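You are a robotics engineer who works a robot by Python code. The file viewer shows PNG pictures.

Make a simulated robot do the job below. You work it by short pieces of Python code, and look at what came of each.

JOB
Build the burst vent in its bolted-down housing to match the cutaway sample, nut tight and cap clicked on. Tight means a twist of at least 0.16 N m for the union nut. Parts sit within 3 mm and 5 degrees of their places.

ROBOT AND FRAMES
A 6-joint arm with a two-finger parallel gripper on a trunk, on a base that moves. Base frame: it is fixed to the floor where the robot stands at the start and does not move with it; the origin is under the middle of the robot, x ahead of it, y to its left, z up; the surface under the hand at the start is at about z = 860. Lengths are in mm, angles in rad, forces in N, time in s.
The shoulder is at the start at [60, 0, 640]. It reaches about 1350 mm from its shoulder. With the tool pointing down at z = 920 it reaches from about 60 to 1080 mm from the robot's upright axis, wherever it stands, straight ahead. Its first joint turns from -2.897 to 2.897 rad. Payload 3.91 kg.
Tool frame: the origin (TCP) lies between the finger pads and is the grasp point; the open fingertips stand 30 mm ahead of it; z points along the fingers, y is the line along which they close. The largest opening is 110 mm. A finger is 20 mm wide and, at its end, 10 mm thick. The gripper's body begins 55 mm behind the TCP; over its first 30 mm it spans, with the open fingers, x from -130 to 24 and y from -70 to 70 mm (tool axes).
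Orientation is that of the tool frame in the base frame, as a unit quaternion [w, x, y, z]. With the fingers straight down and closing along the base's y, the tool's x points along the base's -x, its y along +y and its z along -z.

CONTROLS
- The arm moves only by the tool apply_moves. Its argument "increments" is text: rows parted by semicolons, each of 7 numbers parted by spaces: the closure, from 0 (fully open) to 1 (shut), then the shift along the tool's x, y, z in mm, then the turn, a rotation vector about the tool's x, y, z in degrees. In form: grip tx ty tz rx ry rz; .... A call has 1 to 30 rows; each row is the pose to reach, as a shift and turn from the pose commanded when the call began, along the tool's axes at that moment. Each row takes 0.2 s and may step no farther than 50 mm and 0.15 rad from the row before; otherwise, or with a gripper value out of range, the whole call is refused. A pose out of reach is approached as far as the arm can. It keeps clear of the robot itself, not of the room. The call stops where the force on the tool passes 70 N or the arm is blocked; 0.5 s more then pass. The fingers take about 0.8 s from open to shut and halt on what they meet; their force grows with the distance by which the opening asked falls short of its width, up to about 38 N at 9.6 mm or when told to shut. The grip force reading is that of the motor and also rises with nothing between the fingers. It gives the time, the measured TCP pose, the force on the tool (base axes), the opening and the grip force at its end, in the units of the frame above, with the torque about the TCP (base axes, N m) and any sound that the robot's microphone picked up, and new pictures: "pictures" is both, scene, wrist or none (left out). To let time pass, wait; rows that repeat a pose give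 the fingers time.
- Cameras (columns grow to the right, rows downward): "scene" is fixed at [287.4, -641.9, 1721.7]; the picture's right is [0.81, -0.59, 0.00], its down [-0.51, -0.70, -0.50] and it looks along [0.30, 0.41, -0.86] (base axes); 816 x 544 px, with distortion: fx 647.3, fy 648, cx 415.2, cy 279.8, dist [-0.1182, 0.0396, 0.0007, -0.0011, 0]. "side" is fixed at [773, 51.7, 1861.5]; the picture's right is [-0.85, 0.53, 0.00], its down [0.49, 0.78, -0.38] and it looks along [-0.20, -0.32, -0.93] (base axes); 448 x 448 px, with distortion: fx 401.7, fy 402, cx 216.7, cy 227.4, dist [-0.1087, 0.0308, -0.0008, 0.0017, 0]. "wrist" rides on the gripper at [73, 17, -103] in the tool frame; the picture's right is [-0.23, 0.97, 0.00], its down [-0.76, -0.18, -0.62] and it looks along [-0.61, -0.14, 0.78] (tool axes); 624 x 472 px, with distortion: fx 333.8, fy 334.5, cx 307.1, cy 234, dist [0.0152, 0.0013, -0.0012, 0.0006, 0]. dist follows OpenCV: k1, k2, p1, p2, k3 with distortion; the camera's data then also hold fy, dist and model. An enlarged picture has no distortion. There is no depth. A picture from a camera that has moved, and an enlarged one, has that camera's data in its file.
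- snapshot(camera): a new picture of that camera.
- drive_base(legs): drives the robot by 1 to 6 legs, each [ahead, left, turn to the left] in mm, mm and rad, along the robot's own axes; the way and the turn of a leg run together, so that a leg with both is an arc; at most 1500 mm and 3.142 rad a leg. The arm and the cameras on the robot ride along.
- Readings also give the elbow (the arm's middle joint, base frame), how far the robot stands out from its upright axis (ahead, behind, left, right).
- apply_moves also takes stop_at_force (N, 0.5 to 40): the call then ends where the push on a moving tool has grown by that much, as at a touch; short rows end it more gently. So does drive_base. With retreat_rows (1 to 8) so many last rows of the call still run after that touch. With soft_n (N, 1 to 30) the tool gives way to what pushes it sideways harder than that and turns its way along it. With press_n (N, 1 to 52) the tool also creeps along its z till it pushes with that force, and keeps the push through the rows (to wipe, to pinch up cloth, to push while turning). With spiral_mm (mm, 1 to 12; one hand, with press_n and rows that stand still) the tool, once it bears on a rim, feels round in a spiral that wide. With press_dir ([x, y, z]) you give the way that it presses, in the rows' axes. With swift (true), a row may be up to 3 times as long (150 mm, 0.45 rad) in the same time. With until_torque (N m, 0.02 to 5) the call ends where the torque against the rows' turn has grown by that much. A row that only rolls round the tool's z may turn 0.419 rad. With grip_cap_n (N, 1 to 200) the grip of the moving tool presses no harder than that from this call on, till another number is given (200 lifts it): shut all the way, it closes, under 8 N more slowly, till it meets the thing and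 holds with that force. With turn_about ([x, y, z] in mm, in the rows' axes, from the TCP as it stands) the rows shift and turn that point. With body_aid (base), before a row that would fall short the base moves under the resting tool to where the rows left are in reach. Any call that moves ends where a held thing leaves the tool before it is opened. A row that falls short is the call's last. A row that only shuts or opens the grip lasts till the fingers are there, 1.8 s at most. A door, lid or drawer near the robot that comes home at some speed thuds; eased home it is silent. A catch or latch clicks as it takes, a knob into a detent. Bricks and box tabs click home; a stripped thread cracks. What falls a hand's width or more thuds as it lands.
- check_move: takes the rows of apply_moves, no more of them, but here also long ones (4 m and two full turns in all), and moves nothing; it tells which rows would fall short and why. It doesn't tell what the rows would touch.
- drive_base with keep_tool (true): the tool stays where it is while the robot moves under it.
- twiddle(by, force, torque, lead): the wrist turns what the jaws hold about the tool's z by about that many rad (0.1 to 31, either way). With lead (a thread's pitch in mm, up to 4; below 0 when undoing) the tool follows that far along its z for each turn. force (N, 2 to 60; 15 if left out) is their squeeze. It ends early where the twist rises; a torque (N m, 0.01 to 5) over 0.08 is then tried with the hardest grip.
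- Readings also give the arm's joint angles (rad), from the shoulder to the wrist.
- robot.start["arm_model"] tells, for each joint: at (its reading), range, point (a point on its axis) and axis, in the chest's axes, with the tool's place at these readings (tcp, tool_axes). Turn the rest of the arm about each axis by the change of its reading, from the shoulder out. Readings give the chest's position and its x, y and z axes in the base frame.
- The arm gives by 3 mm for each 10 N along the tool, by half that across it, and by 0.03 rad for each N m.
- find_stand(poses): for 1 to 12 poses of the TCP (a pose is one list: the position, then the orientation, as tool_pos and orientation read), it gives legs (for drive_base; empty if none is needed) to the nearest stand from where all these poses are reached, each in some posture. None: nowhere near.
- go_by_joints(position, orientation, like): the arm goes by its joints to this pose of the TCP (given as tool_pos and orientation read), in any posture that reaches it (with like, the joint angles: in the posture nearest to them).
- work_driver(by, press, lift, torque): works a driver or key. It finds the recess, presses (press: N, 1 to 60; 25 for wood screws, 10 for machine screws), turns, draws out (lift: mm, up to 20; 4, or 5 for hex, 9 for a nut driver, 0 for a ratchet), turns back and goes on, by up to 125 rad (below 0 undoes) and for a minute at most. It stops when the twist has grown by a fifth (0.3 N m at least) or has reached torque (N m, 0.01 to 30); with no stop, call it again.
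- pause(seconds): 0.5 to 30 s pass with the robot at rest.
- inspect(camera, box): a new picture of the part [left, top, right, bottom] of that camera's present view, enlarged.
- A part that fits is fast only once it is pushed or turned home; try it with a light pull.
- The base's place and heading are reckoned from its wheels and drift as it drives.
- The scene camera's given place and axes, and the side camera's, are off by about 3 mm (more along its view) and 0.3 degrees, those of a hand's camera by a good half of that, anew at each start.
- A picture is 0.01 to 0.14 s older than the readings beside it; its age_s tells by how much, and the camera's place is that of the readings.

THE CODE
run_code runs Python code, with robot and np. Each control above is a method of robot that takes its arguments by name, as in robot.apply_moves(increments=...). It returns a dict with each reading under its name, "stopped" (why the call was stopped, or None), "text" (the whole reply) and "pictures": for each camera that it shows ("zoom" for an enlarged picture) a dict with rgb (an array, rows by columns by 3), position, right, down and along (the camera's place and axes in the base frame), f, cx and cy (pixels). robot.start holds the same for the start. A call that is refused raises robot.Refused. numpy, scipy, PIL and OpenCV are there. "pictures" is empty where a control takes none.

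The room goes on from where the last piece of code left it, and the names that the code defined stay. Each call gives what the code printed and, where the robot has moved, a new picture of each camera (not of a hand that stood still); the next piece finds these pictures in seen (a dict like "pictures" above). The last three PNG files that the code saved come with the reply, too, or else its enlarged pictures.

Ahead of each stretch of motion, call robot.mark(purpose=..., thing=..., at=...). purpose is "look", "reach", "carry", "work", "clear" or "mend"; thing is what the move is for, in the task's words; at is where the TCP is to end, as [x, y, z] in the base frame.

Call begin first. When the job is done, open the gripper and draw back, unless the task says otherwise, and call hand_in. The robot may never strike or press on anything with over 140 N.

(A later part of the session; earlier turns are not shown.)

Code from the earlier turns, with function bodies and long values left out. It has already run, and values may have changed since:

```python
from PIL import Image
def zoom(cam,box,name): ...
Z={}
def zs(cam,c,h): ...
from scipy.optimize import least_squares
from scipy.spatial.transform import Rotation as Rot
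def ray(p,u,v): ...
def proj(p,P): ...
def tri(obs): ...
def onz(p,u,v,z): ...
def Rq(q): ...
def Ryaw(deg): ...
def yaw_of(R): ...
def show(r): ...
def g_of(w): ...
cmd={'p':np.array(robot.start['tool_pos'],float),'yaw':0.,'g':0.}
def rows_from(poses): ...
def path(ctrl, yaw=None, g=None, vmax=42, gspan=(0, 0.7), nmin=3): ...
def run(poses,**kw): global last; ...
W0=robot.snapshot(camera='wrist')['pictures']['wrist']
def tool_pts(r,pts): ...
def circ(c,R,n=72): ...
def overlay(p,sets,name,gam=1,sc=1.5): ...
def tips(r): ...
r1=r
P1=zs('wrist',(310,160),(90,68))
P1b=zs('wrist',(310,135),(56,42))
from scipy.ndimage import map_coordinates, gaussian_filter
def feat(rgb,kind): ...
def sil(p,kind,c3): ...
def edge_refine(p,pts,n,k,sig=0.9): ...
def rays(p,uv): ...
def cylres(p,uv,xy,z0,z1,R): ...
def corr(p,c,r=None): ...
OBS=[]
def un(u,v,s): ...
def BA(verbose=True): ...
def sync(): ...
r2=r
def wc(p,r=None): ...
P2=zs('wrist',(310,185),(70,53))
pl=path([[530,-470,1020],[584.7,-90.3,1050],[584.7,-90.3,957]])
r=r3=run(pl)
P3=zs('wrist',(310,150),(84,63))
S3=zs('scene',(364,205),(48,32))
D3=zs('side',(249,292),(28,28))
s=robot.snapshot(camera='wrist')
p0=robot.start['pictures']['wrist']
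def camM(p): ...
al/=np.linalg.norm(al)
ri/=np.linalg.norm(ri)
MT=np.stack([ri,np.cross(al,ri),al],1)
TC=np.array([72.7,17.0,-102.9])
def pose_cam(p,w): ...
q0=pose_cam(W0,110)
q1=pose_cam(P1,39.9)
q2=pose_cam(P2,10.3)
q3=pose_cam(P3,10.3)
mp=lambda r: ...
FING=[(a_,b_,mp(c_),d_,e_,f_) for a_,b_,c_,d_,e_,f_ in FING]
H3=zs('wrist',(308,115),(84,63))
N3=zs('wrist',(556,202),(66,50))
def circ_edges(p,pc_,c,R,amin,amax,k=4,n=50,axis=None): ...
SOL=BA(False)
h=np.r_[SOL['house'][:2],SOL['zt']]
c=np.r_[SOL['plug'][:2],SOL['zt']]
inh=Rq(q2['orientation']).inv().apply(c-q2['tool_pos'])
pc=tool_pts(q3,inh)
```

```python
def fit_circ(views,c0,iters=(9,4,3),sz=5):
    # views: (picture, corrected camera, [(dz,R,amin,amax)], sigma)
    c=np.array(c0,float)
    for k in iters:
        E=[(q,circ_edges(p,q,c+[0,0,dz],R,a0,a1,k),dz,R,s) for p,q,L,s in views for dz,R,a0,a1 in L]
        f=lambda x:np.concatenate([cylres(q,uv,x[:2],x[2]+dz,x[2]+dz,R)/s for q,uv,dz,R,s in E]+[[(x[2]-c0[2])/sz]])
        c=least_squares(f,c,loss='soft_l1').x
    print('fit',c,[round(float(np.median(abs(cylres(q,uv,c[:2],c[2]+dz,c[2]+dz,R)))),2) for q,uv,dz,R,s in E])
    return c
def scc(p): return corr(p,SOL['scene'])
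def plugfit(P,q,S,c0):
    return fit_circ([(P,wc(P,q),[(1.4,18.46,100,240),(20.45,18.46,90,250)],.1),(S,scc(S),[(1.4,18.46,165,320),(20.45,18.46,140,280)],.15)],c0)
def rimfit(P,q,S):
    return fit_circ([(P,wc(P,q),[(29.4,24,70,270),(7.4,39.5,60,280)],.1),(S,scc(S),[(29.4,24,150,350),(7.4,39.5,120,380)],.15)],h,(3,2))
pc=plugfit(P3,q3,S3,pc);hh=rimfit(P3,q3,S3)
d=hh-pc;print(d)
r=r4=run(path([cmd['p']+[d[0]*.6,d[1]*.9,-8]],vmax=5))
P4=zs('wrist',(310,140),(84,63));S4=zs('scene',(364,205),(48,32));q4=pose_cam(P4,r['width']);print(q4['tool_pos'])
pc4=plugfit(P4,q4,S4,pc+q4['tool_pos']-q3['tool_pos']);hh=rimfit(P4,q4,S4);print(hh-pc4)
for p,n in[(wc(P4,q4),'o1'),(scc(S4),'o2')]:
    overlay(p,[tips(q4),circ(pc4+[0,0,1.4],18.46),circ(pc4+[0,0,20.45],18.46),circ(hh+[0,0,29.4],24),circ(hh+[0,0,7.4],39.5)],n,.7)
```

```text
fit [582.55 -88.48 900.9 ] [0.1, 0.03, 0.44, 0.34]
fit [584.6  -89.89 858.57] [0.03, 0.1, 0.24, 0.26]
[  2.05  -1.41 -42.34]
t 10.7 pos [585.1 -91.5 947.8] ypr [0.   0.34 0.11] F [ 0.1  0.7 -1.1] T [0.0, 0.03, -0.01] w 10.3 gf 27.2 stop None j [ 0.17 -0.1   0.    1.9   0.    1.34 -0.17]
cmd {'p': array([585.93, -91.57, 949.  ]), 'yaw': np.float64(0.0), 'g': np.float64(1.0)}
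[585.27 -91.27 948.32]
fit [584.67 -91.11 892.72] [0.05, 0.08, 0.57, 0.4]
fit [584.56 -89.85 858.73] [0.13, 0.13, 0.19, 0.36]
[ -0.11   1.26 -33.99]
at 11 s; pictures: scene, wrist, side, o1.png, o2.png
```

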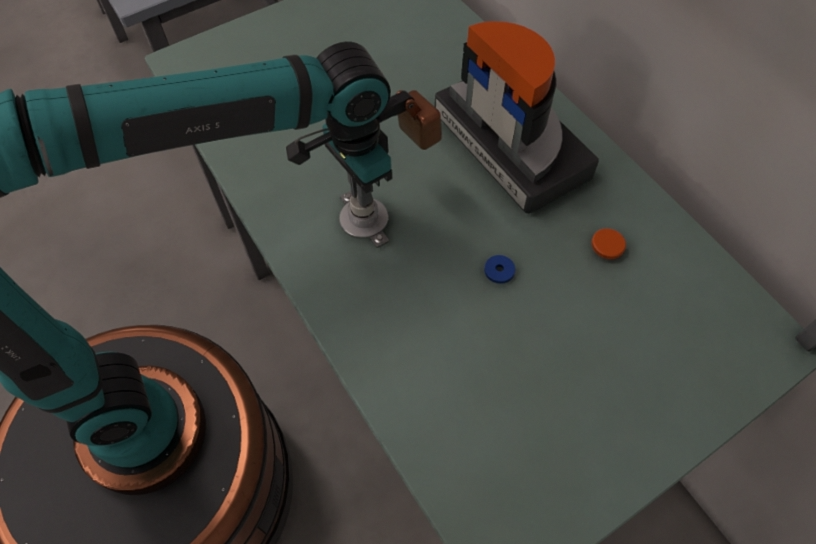

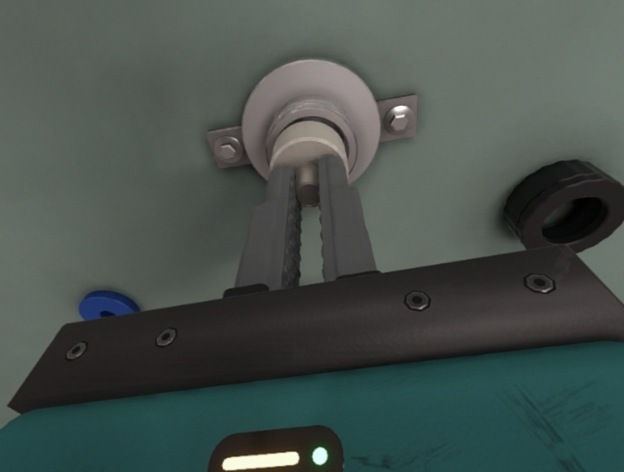

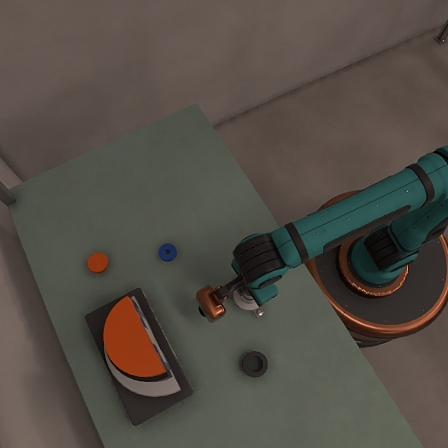

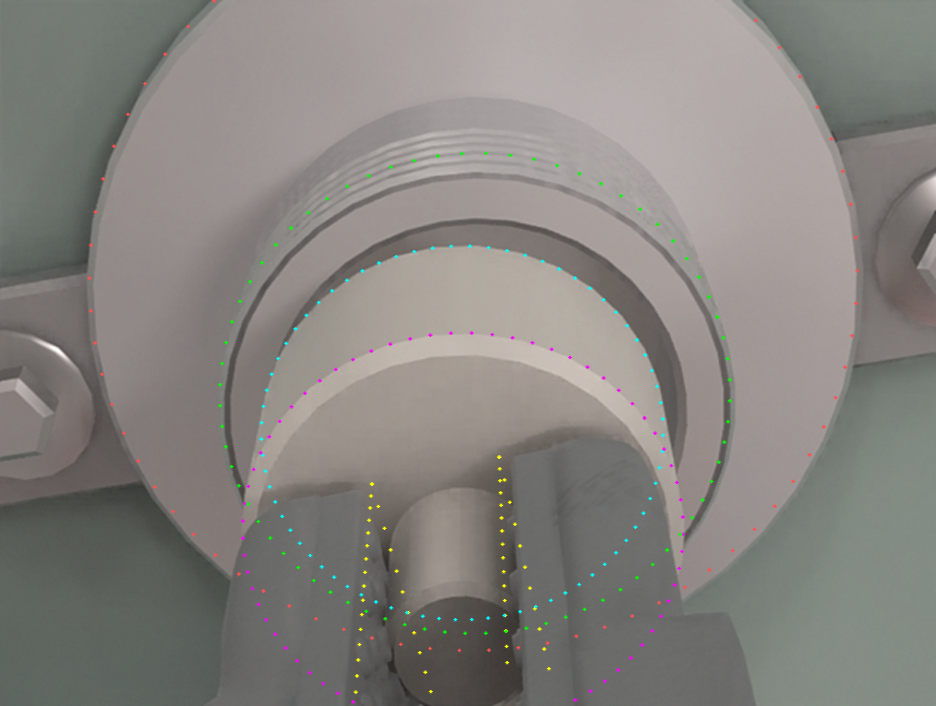

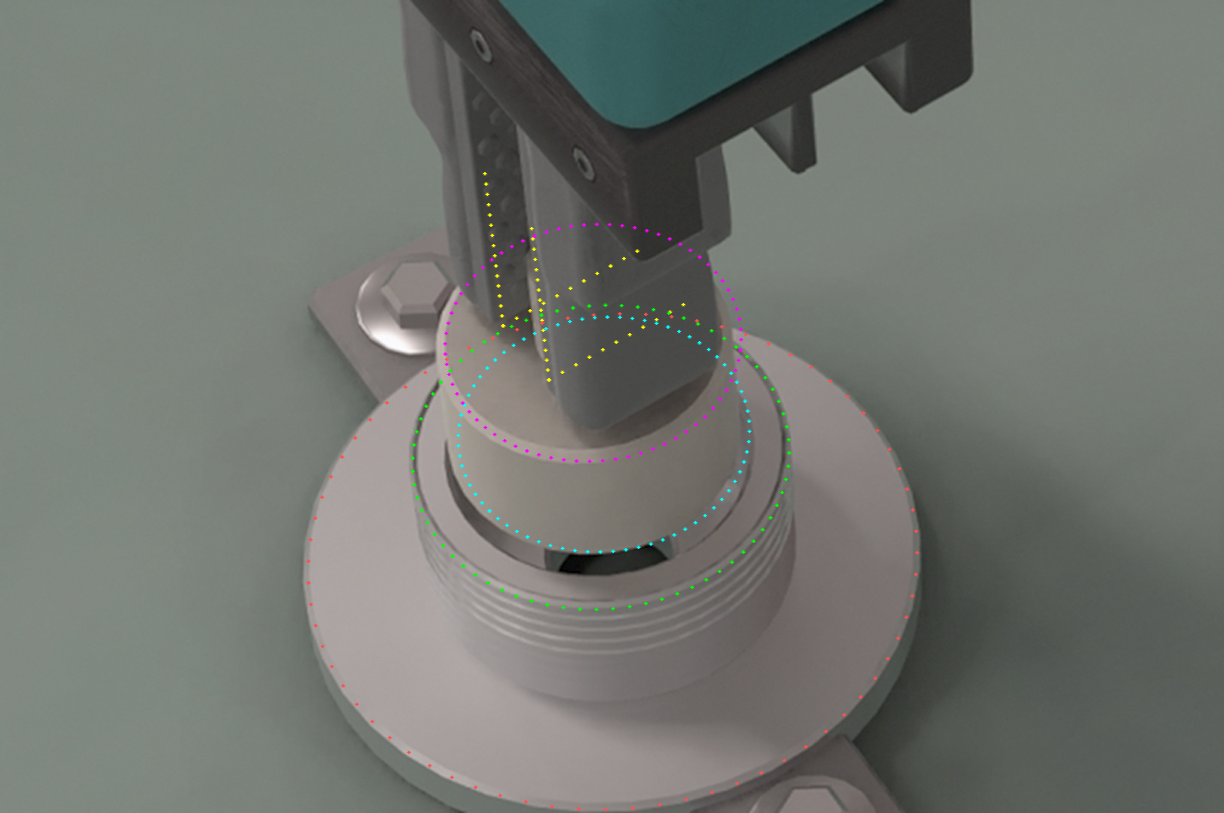

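```python
def shifted(q,d):
    q=dict(q);q['position']=q['position']+d;return q
def gradimg(p):
    f=gaussian_filter(255*(p['rgb']/255.)**.6,(1.2,1.2,0));return np.gradient(f,axis=1),np.gradient(f,axis=0)
def fit2d(p,q,c0,L,rng=3.,depth=None):
    # shift a model of circles across the line of sight to best match edges; returns centre
    c0=np.array(c0,float);v=c0-q['position'];v/=np.linalg.norm(v);e1=np.cross(v,[0,0,1]);e1/=np.linalg.norm(e1);e2=np.cross(v,e1)
    gx,gy=gradimg(p);P=[];T=[]
    for dz,R,a0,a1 in L:
        a=np.radians(np.linspace(a0,a1,50));P.append(np.stack([R*np.cos(a),R*np.sin(a),dz+0*a],1));T.append(np.stack([-np.sin(a),np.cos(a),0*a],1))
    P=np.vstack(P);T=np.vstack(T);t=proj(q,c0+P+.1*T)-proj(q,c0+P);t/=np.linalg.norm(t,axis=1)[:,None]
    best=(-1,None);Hh,Ww=gx.shape[:2]
    for a in np.arange(-rng,rng+.01,.1):
        for b in np.arange(-rng,rng+.01,.1):
            c=c0+a*e1+b*e2;uv=np.round(proj(q,c+P)).astype(int);u=np.clip(uv[:,0],0,Ww-1);w=np.clip(uv[:,1],0,Hh-1)
            s=np.sqrt(np.linalg.norm(gx[w,u]*t[:,1:2]-gy[w,u]*t[:,0:1],axis=1)).sum()
            if s>best[0]:best=(s,c)
    c=best[1]
    for k in(3,2):
        E=[(circ_edges(p,q,c+[0,0,dz],R,a0,a1,k),dz,R) for dz,R,a0,a1 in L]
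        f=lambda x:np.concatenate([cylres(q,uv,x[:2],x[2]+dz,x[2]+dz,R)/.15 for uv,dz,R in E]+[np.ones(50)*((x-c0)@v)/(depth or .01)/7])
        c=least_squares(f,c,loss='soft_l1').x
    return c
HW=[(29.4,24,70,270),(7.4,39.5,60,280)];HS=[(29.4,24,150,350),(7.4,39.5,120,380)]
# learn the housing's clean edges from the open scene picture
Hs=Z['scene','house']
overlay(scc(Hs),[circ(h+[0,0,30.2],23.2),circ(h+[0,0,30.2],19.8),circ(h+[0,0,8],39)],'o1',.8,2)
c3=fit2d(P3,wc(P3,q3),h,[(30.2,23.2,80,260),(30.2,19.8,110,230)])
c4=fit2d(P4,wc(P4,q4),h,[(30.2,23.2,80,260),(30.2,19.8,110,230)])
cs=fit2d(Hs,scc(Hs),h,[(30.2,23.2,0,360),(30.2,19.8,0,360)])
cd=fit2d(Z['side','house'],corr(Z['side','house'],SOL['side']),h,[(30.2,23.2,0,360),(30.2,19.8,0,360)])
print(h,c3-h,c4-h,cs-h,cd-h)
HW=[(30.2,23.2,80,260),(30.2,19.8,110,230)]
PW=[(1.4,18.46,100,240),(20.45,18.46,90,250)];PS=[(1.4,18.46,165,320),(20.45,18.46,140,280)]
def tri2(qs,cs_):
    return tri([(q,*proj(q,c)[0]) for q,c in zip(qs,cs_)])
def scH(p): return shifted(scc(p),h-cs)
for P,q,S,ch,c0 in[(P3,q3,S3,c3,pc),(P4,q4,S4,c4,pc4)]:
    qw=shifted(wc(P,q),h-ch);a_=fit2d(P,qw,c0,PW);b_=fit2d(S,scH(S),c0,PS)
    X,e=tri2([qw,scH(S)],[a_,b_]);print(X,e,'offset',X-h,'tool',q['tool_pos']+h-ch)
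for p,n in[(qw,'o2'),(scH(S4),'o3')]:
    overlay(p,[circ(X+[0,0,1.4],18.46),circ(X+[0,0,20.45],18.46),circ(h+[0,0,30.2],23.2),circ(h+[0,0,30.2],19.8),circ(h+[0,0,8],39)],n,.7)
```

```text
[584.05 -90.05 859.6 ] [-0.21  0.36 -0.11] [1.28 0.23 0.46] [ 0.3  -0.14  0.01] [ 0.26 -0.2  -0.02]
[582.57 -88.79 901.41] [0.1, 0.1] offset [-1.47  1.26 41.81] tool [583.46 -88.96 956.17]
[582.98 -91.21 893.51] [0.1, 0.1] offset [-1.07 -1.17 33.91] tool [583.98 -91.49 947.85]
at 11 s; pictures: o1.png, o2.png, o3.png
```

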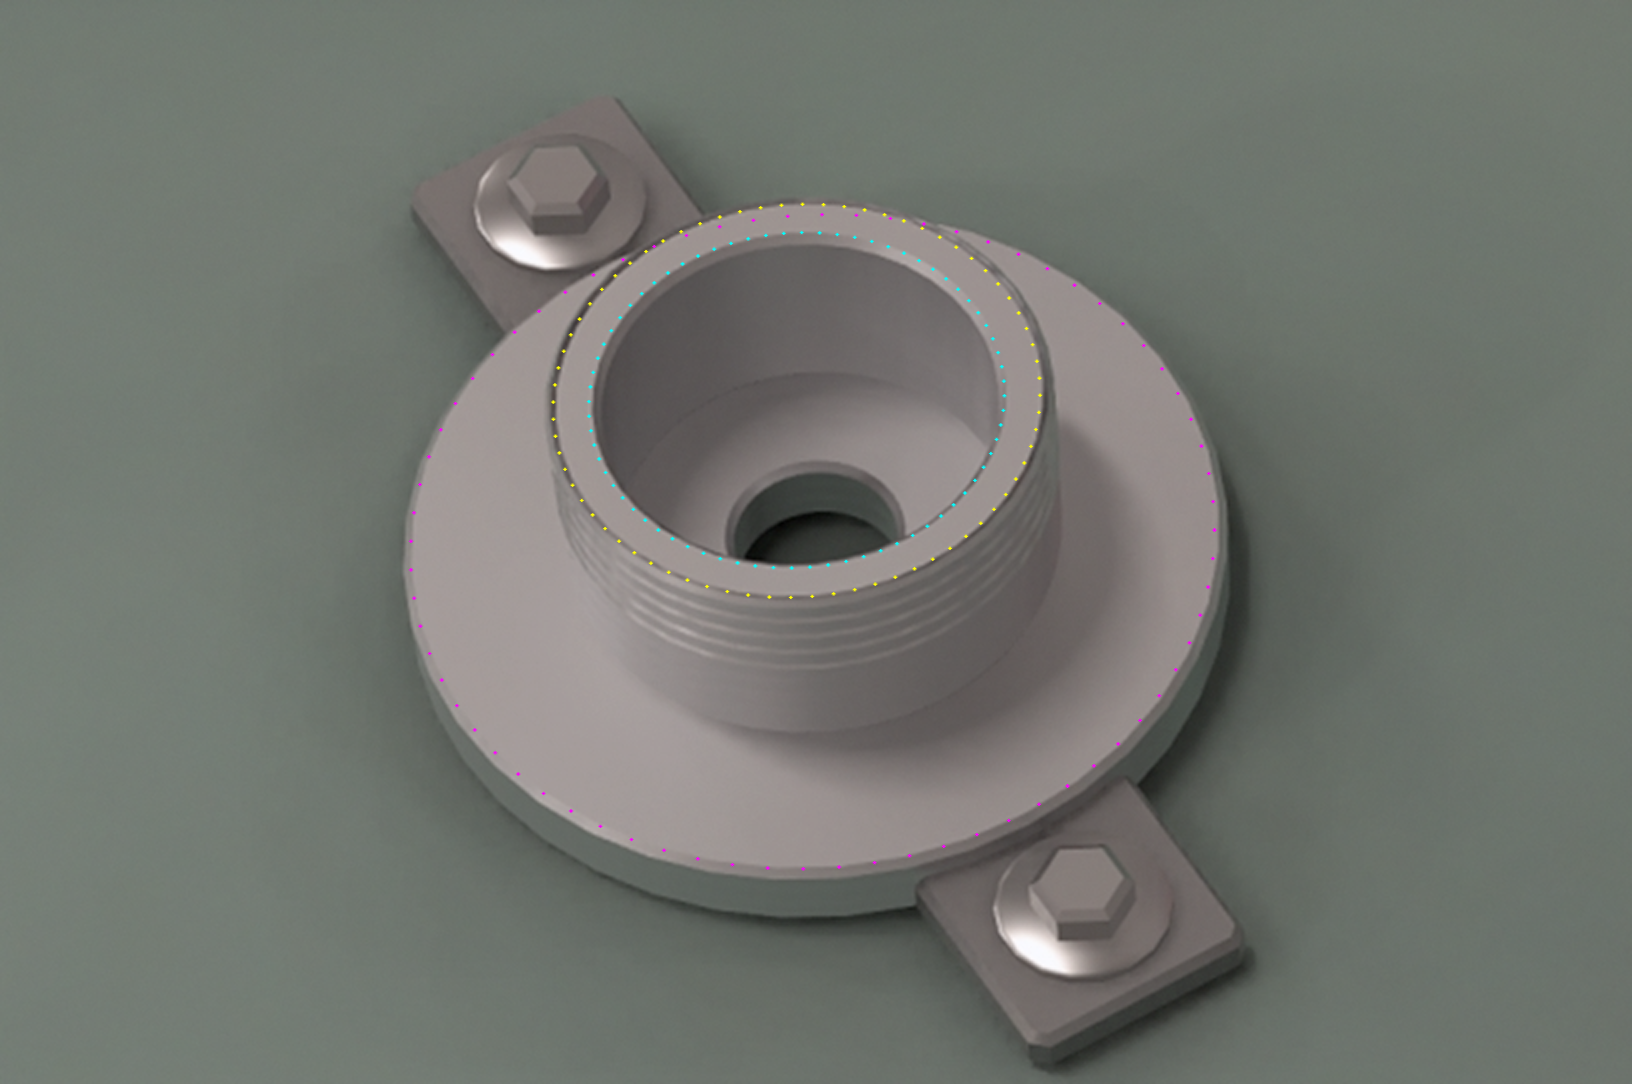

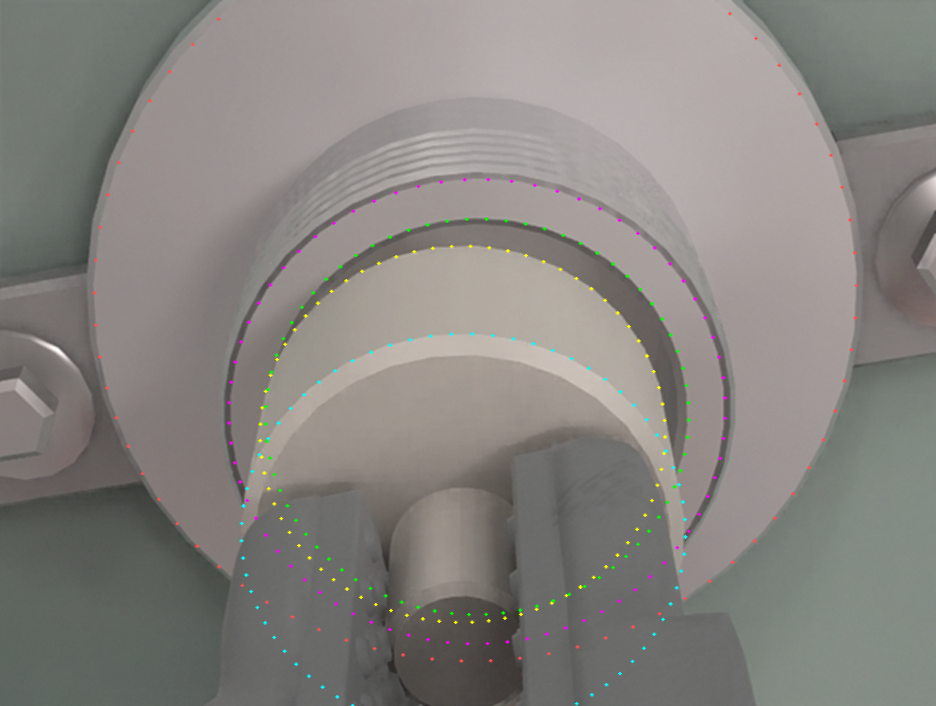

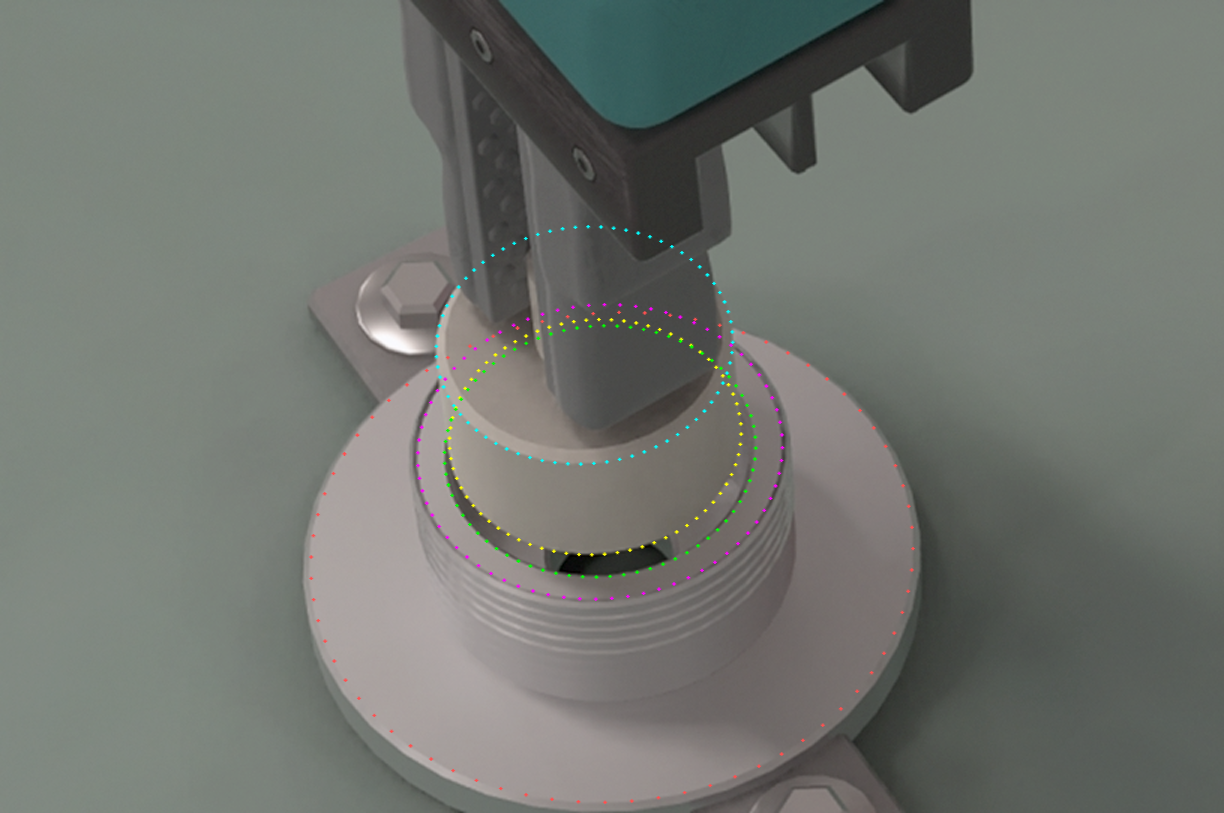

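```python
b=cmd['p']+[1.0,0.8,0]
pl=[(b+[0,0,-z],0,1.0) for z in(1.5,4,7,11,15,19,22.5,25,26.5,27.7)]
r=r5=run(pl,stop_at_force=5);print(r['text'])
P5=zs('wrist',(310,150),(84,63));S5=zs('scene',(364,205),(48,32));q5=pose_cam(P5,r['width']);print(q5['tool_pos'])
X=h+[0,0,8]
for p,n in[(wc(P5,q5),'o2'),(scH(S5),'o3')]:
    overlay(p,[circ(X+[0,0,20.45],18.46),circ(h+[0,0,30.2],23.2)],n,.7)
```

```text
t 13.6 pos [586.6 -90.7 923.5] ypr [0.   0.23 0.  ] F [-0.2 -0.6  1. ] T [-0.06, 0.04, 0.01] w 10.3 gf 27.0 stop stopped in row 10: the force on the tool changed by as much as was asked; the commanded pose now lies on the row's line, as far along as the tool got j [ 0.17 -0.09  0.    1.94 -0.    1.29 -0.17]
cmd {'p': array([586.93, -90.77, 921.3 ]), 'yaw': 0, 'g': 1.0}
clock: 13.6
tool_pos: [586.6, -90.7, 923.5]
orientation: [-0.002, 0.0, 1.0, 0.0]
wrist_force: [-0.2, -0.6, 1.0]
wrist_torque: [-0.06, 0.04, 0.01]
width: 10.3
grip_force: 27.0
joint angles: [0.169, -0.089, 0.0, 1.937, -0.002, 1.295, -0.169]
elbow: [52.4, 0.4, 1236.1]
joints allow a turn about the tool's z of: [3.142, -2.793]
robot x, y, heading: [-1.4, -1.6, 0.002]
stands out: [719.0, 305.0, 305.0, 305.0]
chest position: [61.5, -0.8, 639.5]
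chest axes: [[1.0, -0.0001, -0.0024], [0.0001, 1.0, 0.0003], [0.0024, -0.0003, 1.0]]
stopped in row 10: the force on the tool changed by as much as was asked; the commanded pose now lies on the row's line, as far along as the tool got
[586.64 -90.45 923.48]
at 14 s; pictures: scene, wrist, side, o2.png, o3.png
```

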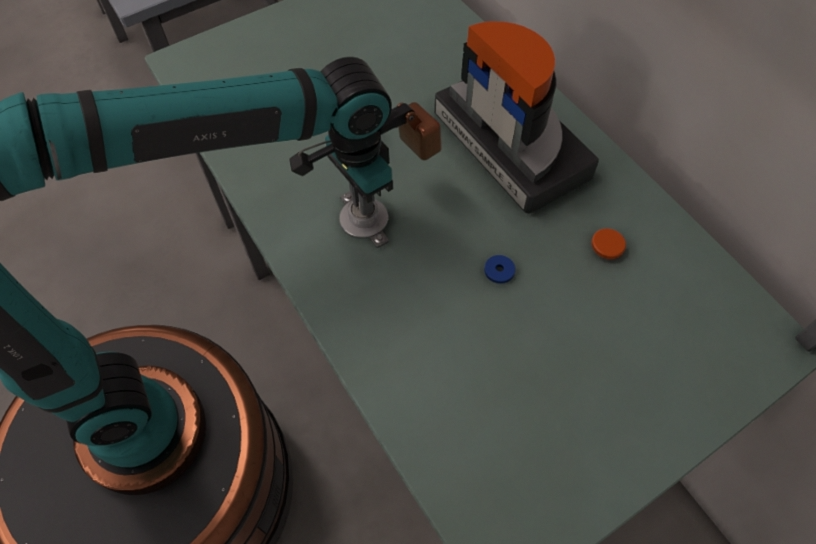

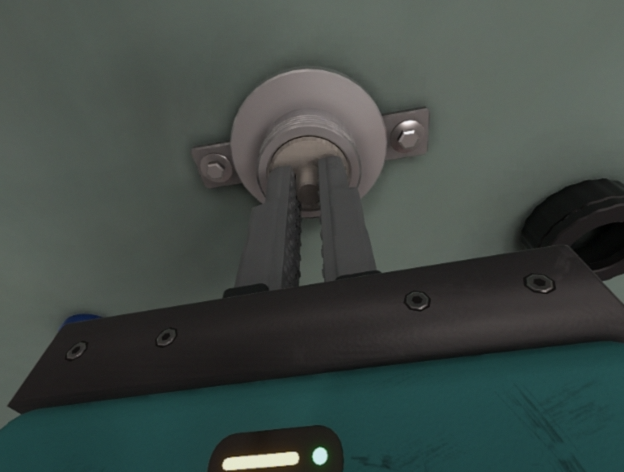

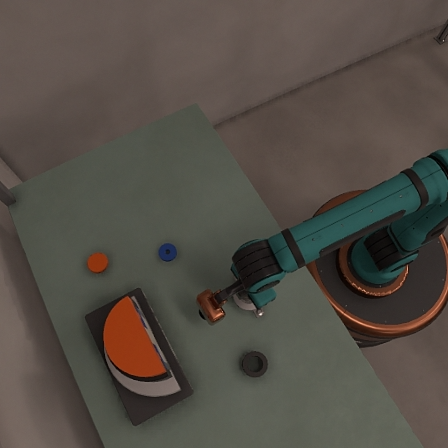

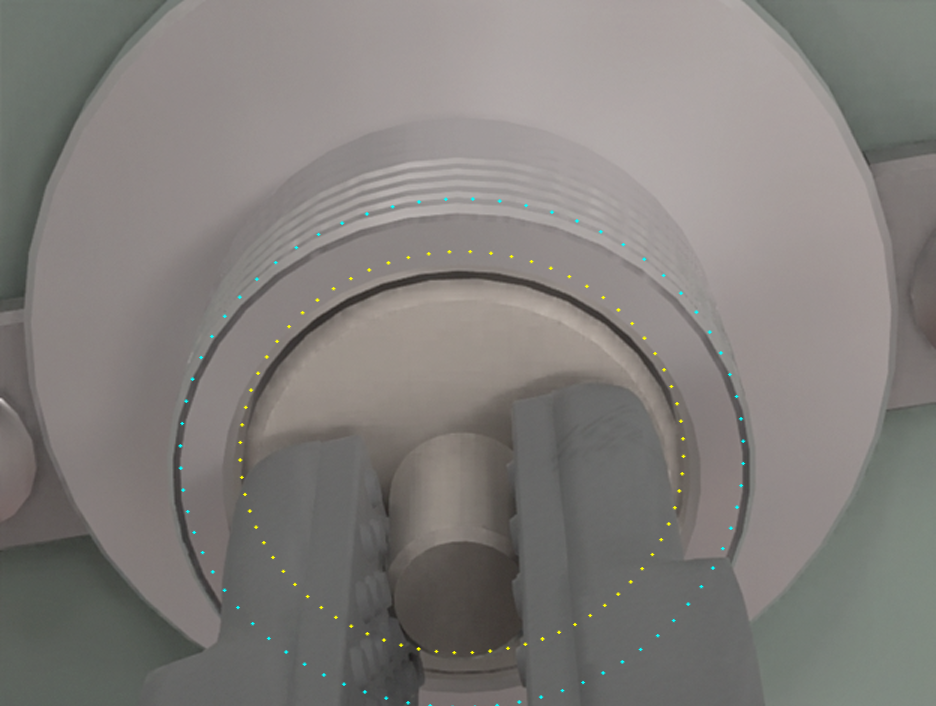

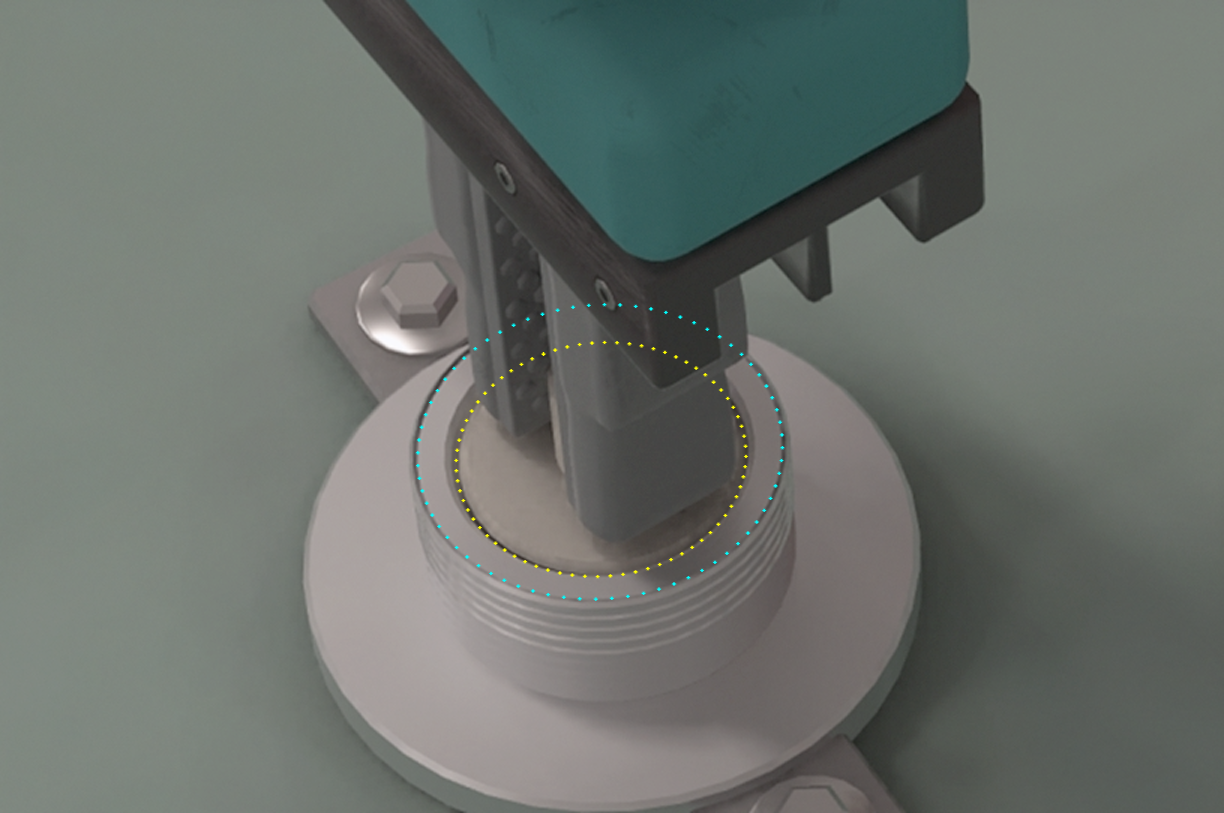

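```python
A_=zs('scene',(400,140),(75,50));B_=zs('side',(230,290),(45,45))
Image.fromarray(A_['rgb']).save('o1.png');Image.fromarray(B_['rgb']).save('o2.png')
X,e=tri([(seen['scene'],421,131),(seen['side'],211,303)]);print(X-q5['tool_pos'],e)
```

```text
[104.88 -10.62  79.41] [0.1, 0.1]
at 14 s; pictures: o1.png, o2.png
```

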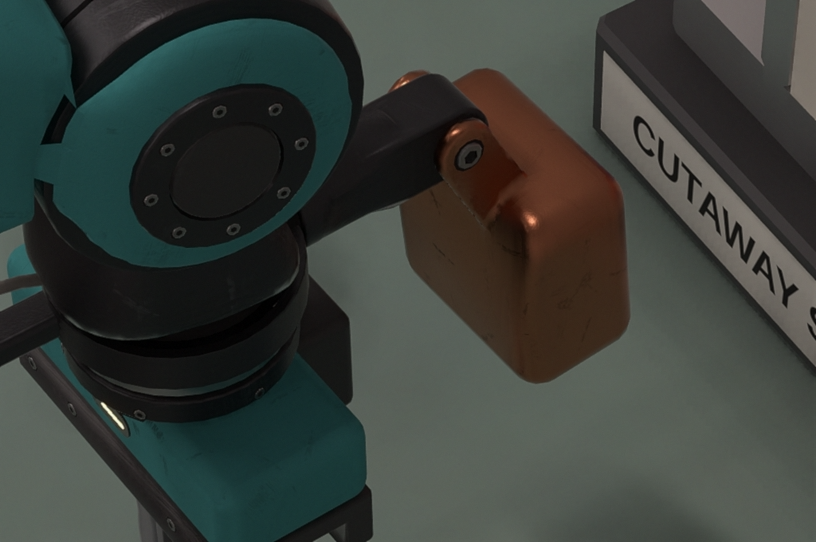

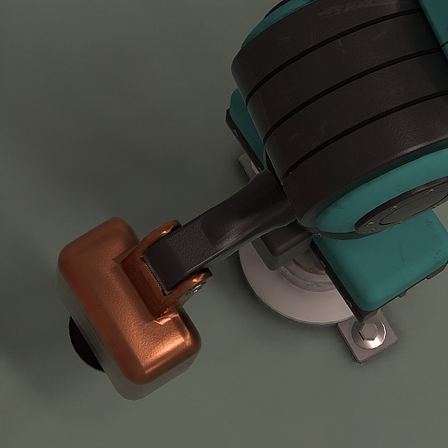

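```python
cmd['p']=np.array([586.0,-90.4,923.3])
robot.mark(purpose='clear',thing='white plug',at=[585,-90,923])
run([(cmd['p'],0,g_of(28))])
robot.mark(purpose='reach',thing='blue ring',at=[701.4,-297.1,891.3])
pl=path([[586,-90.4,1020],[650,-290,990],[701.4,-297.1,980],[701.4,-297.1,910]],g=g_of(66),gspan=(.15,.7))
r=r6=run(pl)
P6=zs('wrist',(310,165),(110,83));S6=zs('scene',(500,262),(48,32));D6=zs('side',(167,250),(28,28));q6=pose_cam(P6,r['width']);print(q6['tool_pos'])
bl=np.r_[SOL['blue'][:2],SOL['zt']]
for p,n in[(wc(P6,q6),'o1'),(scc(S6),'o2')]:
    overlay(p,[tips(q6),circ(bl+[0,0,8.2],23.95),circ(bl+[0,0,.8],23.95)],n,.7)
Hp=zs('scene',(364,210),(48,32));overlay(scH(Hp),[circ(h+[0,0,45],6.1,24)],'o3',.7,1)
```

```text
t 14.1 pos [586.7 -90.5 922.1] ypr [0.   0.23 0.  ] F [-1.2  0.5 -0.4] T [0.0, 0.0, -0.01] w 27.5 gf 0.0 stop None j [ 0.17 -0.09  0.    1.94 -0.    1.3  -0.17]
cmd {'p': array([586. , -90.4, 923.3]), 'yaw': 0, 'g': 0.7454545454545455}
t 17.2 pos [ 702.1 -297.6  907. ] ypr [-0.11  0.    0.34] F [ 0.3  0.  -0.4] T [-0.01, -0.01, 0.03] w 66.3 gf 0.0 stop None j [ 0.44  0.2   0.    1.63  0.01  1.31 -0.44]
cmd {'p': array([ 701.4, -297.1,  910. ]), 'yaw': np.float64(0.0), 'g': np.float64(0.4)}
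[ 702.67 -298.37  907.43]
at 17 s; pictures: scene, wrist, side, o1.png, o2.png, o3.png
```

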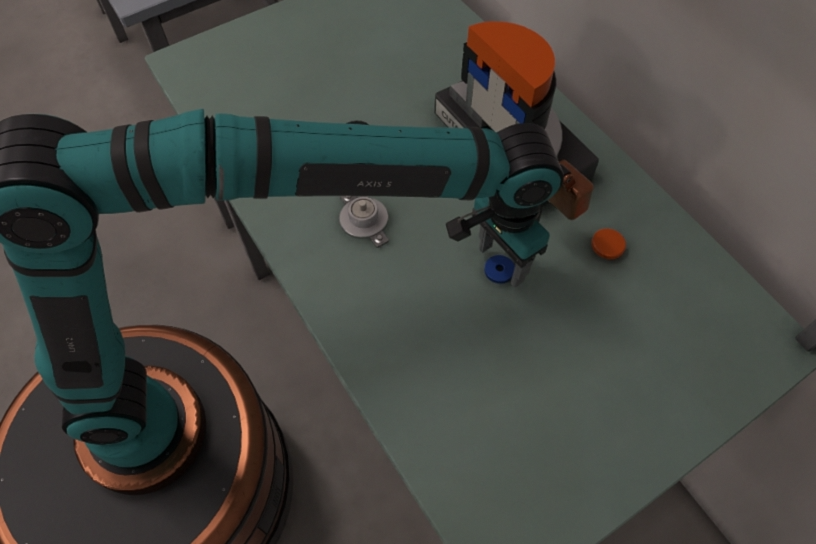

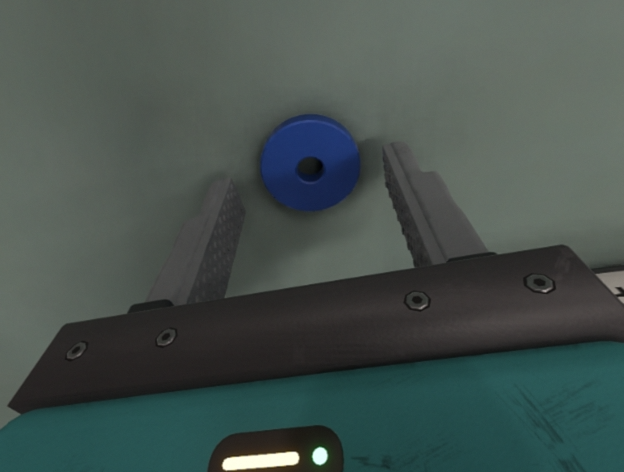

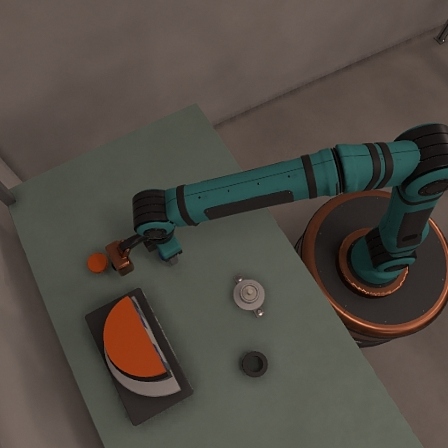

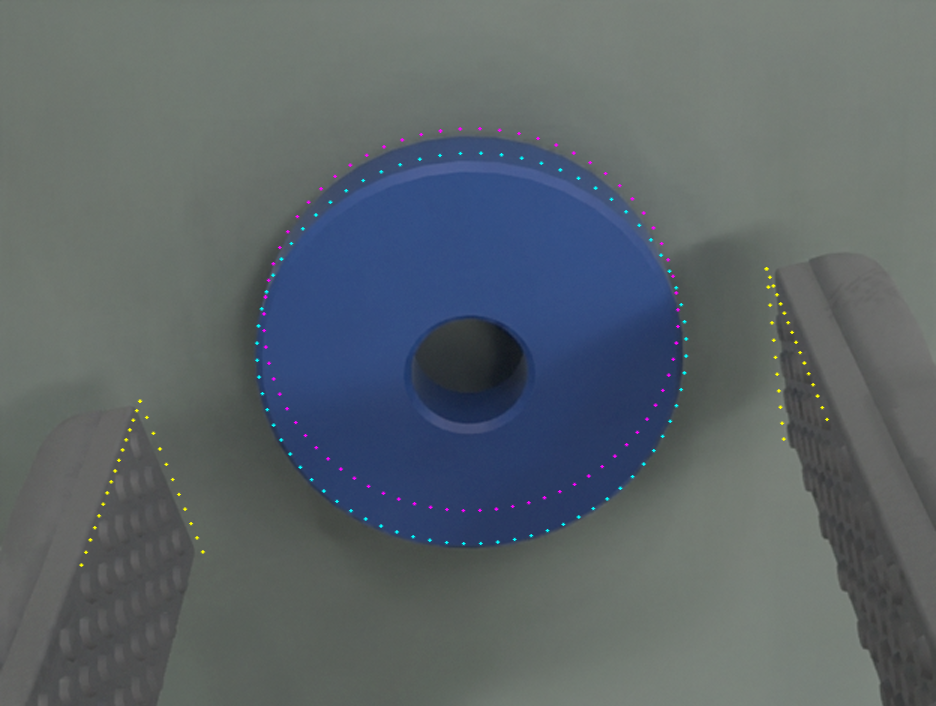

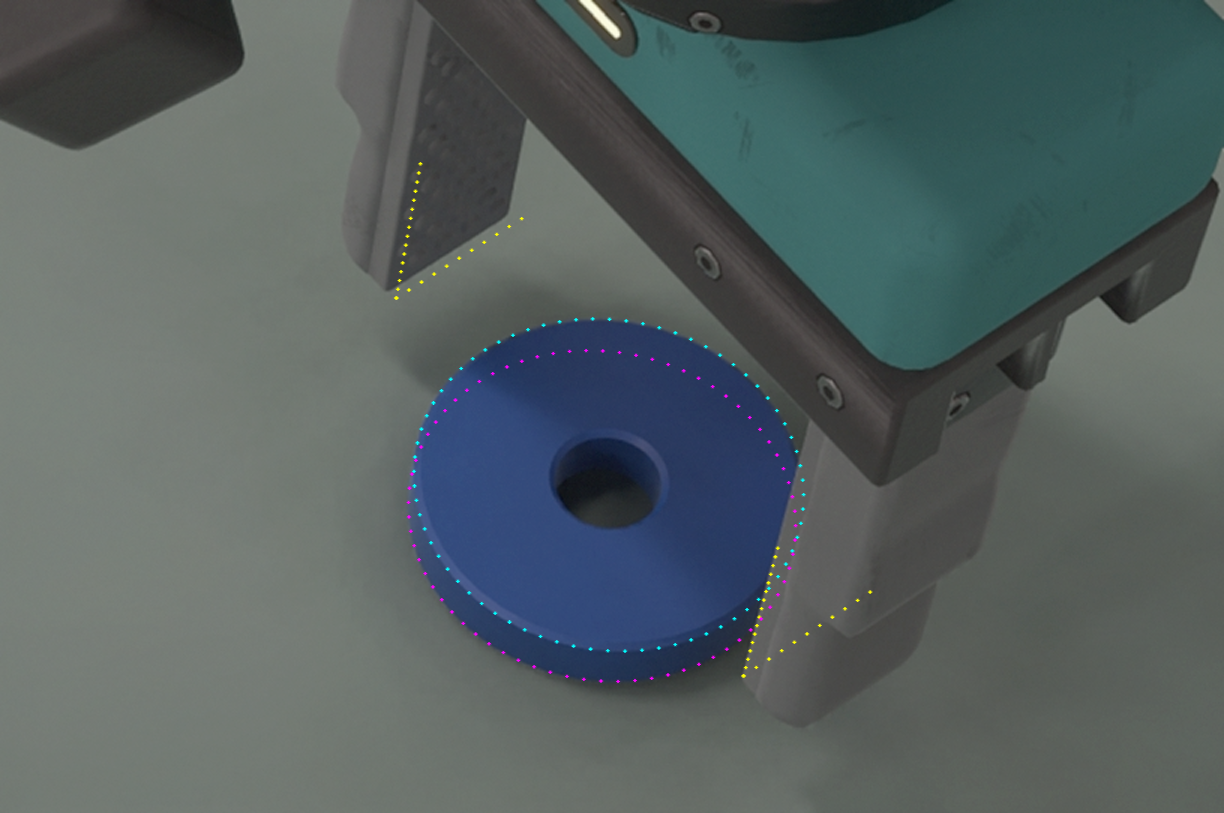

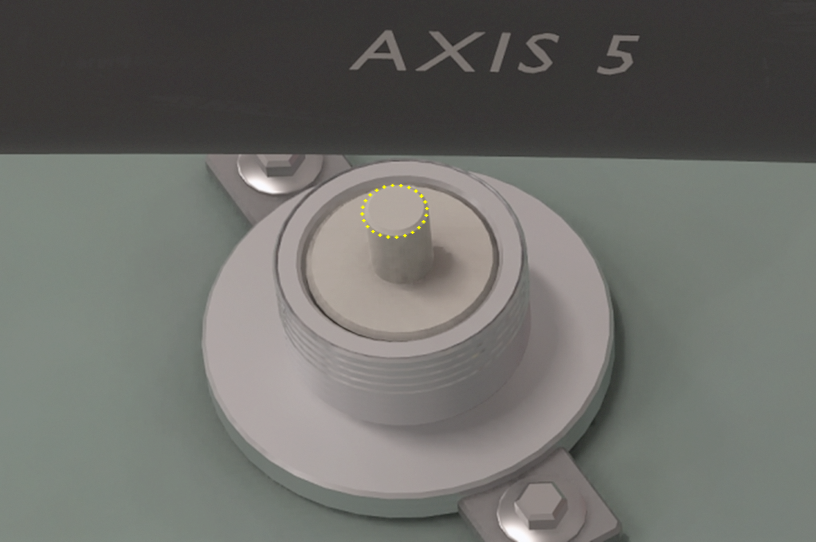

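```python
def silfit(p,q,k,c0,mask=None):
    uv=sil(p,k,c0+[0,0,SOL[k][4]]);o=SOL[k]
    s=least_squares(lambda x:cylres(q,uv,x[:2],x[2]+o[3],x[2]+o[4],o[2])/.2,c0,loss='cauchy');print('mad',np.median(abs(s.fun))*.2)
    return s.x
x=silfit(P6,wc(P6,q6),'blue',bl);t_est=q6['tool_pos']+bl-x;print(x,t_est)
t_est=(t_est+np.array([701.8,-297.9,907.6]))/2
assert abs(t_est[2]-908)<1.5
cmd['p']=t_est
pl=path([[701.4,-297.2,891.5]],g=g_of(60),vmax=9);pl.append((pl[-1][0],0,1.0))
r=r7=run(pl)
P7=zs('wrist',(310,180),(110,83));S7=zs('scene',(500,262),(48,32));q7=pose_cam(P7,r['width']);print(q7['tool_pos'])
for p,n in[(wc(P7,q7),'o1'),(scc(S7),'o2')]:
    overlay(p,[tips(q7),circ(bl+[0,0,8.2],23.95),circ(bl+[0,0,.8],23.95)],n,.7)
```

```text
mad 0.0263416271658663
[ 702.25 -297.58  859.18] [ 701.79 -297.91  907.85]
t 19.1 pos [ 701.7 -296.8  892.5] ypr [-0.   -0.46  0.11] F [0.1 0.7 0.3] T [0.04, 0.0, -0.02] w 46.7 gf 28.5 stop None j [ 0.43  0.2   0.    1.66  0.01  1.28 -0.43]
cmd {'p': array([ 701.4, -297.2,  891.5]), 'yaw': 0, 'g': 1.0}
[ 701.81 -295.6   893.61]
at 19 s; pictures: scene, wrist, side, o1.png, o2.png
```

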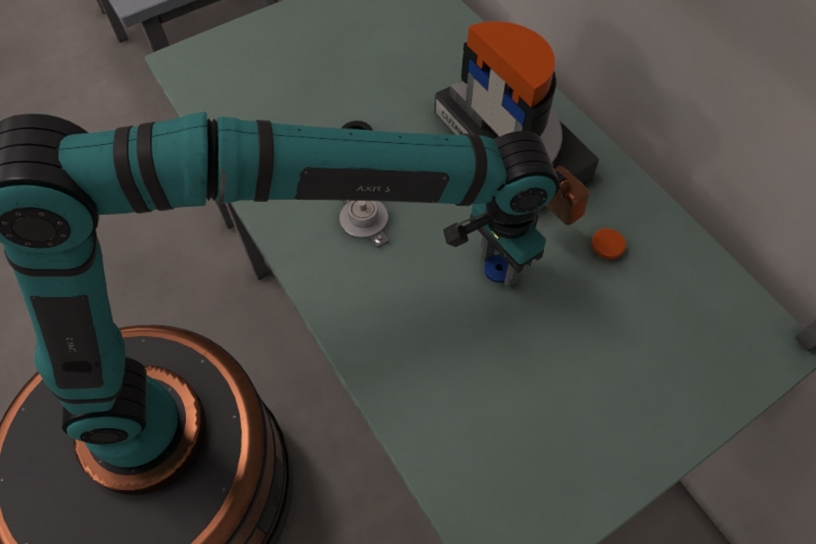

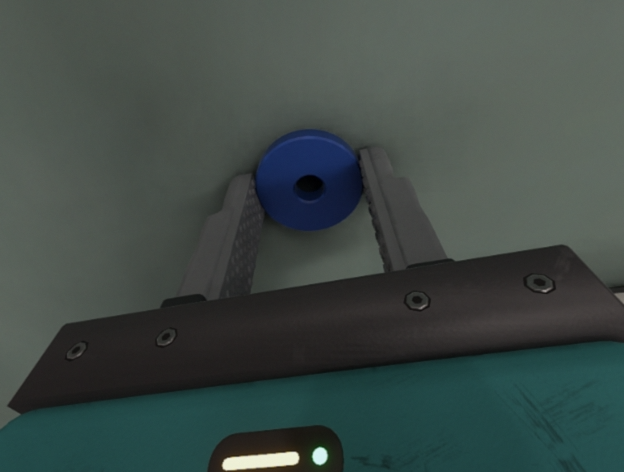

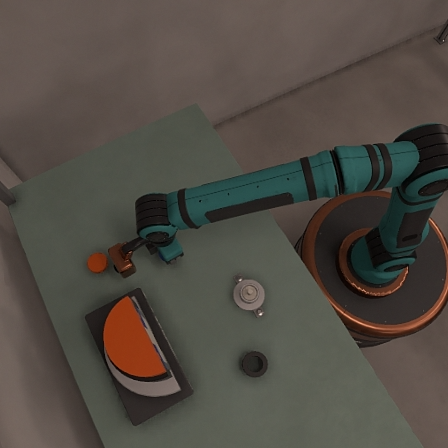

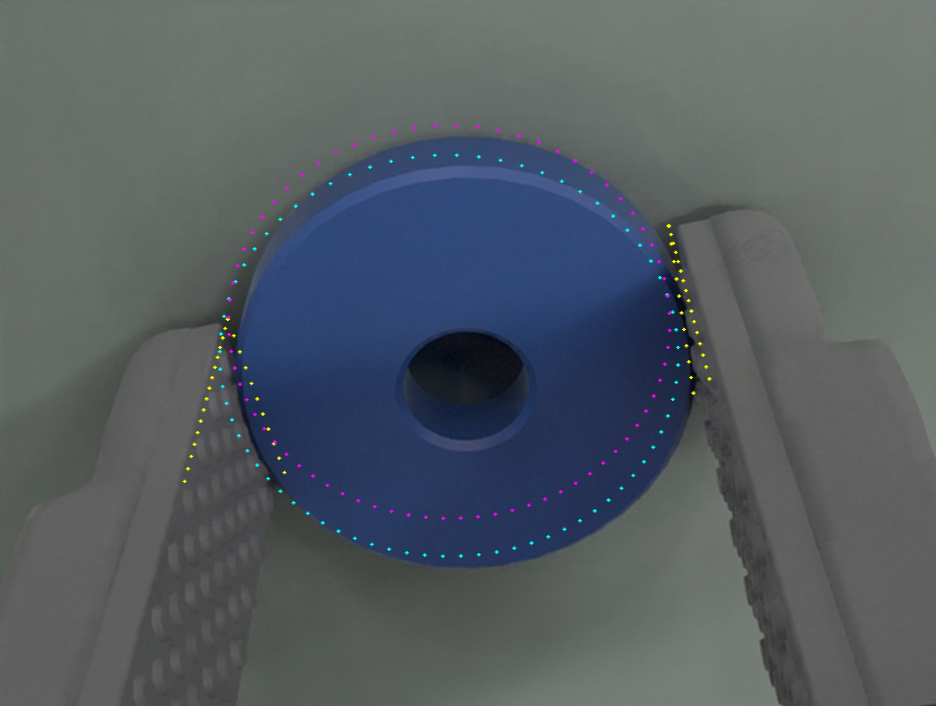

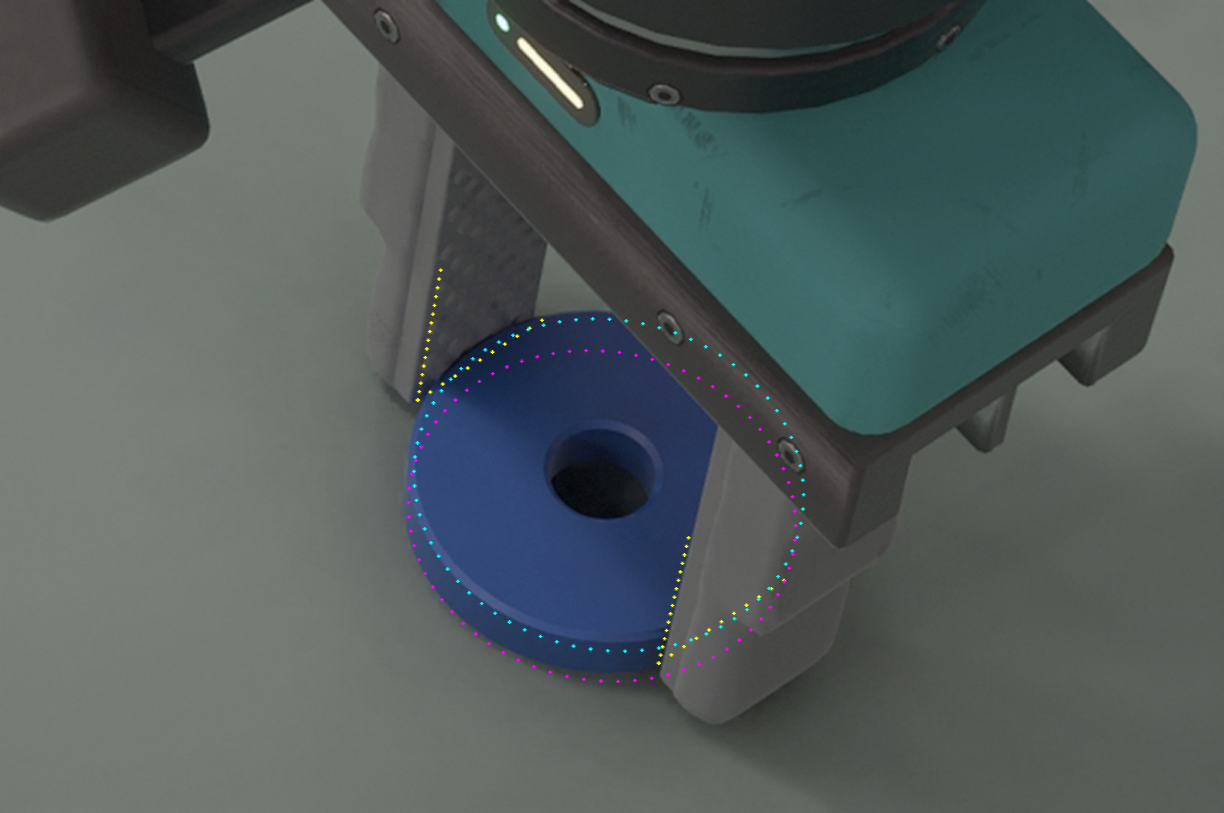

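```python
x=silfit(P7,wc(P7,q7),'blue',bl);inh=Rq(q7['orientation']).inv().apply(x-q7['tool_pos']);print(inh)
cmd['p']=np.array([701.4,-296.3,892.4])
robot.mark(purpose='carry',thing='blue ring',at=[584.1,-90.1,923])
tx,ty=584.05+inh[0],-90.05-inh[1]
r=r8=run(path([[701.4,-296.3,975],[650,-290,1000],[tx,ty,1030],[tx,ty,944]]))
P8=zs('wrist',(310,160),(100,75));S8=zs('scene',(364,205),(48,32));q8=pose_cam(P8,r['width']);print(q8['tool_pos'])
BW=[(.8,23.95,110,230),(8.17,23.95,-70,60)];BS=[(.8,23.95,150,240),(8.17,23.95,110,160),(8.17,23.95,320,350)]
def measure(P,q,S,inh,LW,LS,HW_,rng=3):
    ch=fit2d(P,wc(P,q),h,HW_);qw=shifted(wc(P,q),h-ch);c0=tool_pts(q,inh)+h-ch
    a_=fit2d(P,qw,c0,LW,rng);b_=fit2d(S,scH(S),c0,LS,rng)
    X,e=tri2([qw,scH(S)],[a_,b_]);print('wrist shift',h-ch,'wrist only',a_-h,'tri',X-h,e)
    for p,n,L in[(qw,'o1',LW),(scH(S),'o2',LS)]:
        overlay(p,[np.vstack([circ(X+[0,0,dz],R) for dz,R,_,_ in L]),circ(h+[0,0,30.2],23.2),circ(h+[0,0,8],39)],n,.7)
    return X-h
d=measure(P8,q8,S8,inh,BW,BS,[(30.2,23.2,130,210),(8,39,70,270)])
```

```text
mad 0.04085162386158636
[-0.38 -0.05 32.5 ]
t 22.2 pos [584.3 -90.4 943.9] ypr [0.11 0.11 0.23] F [-0.2 -0.2  0.3] T [0.01, 0.01, -0.04] w 46.7 gf 28.5 stop None j [ 0.17 -0.1   0.    1.91  0.    1.33 -0.17]
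cmd {'p': array([583.67, -90.  , 944.  ]), 'yaw': np.float64(0.0), 'g': np.float64(1.0)}
[584.03 -90.58 945.  ]
wrist shift [-0.43  0.41 -0.2 ] wrist only [-0.06 -0.04 52.7 ] tri [-0.36 -0.04 52.88] [0.2, 0.2]
at 22 s; pictures: scene, wrist, side, o1.png, o2.png
```

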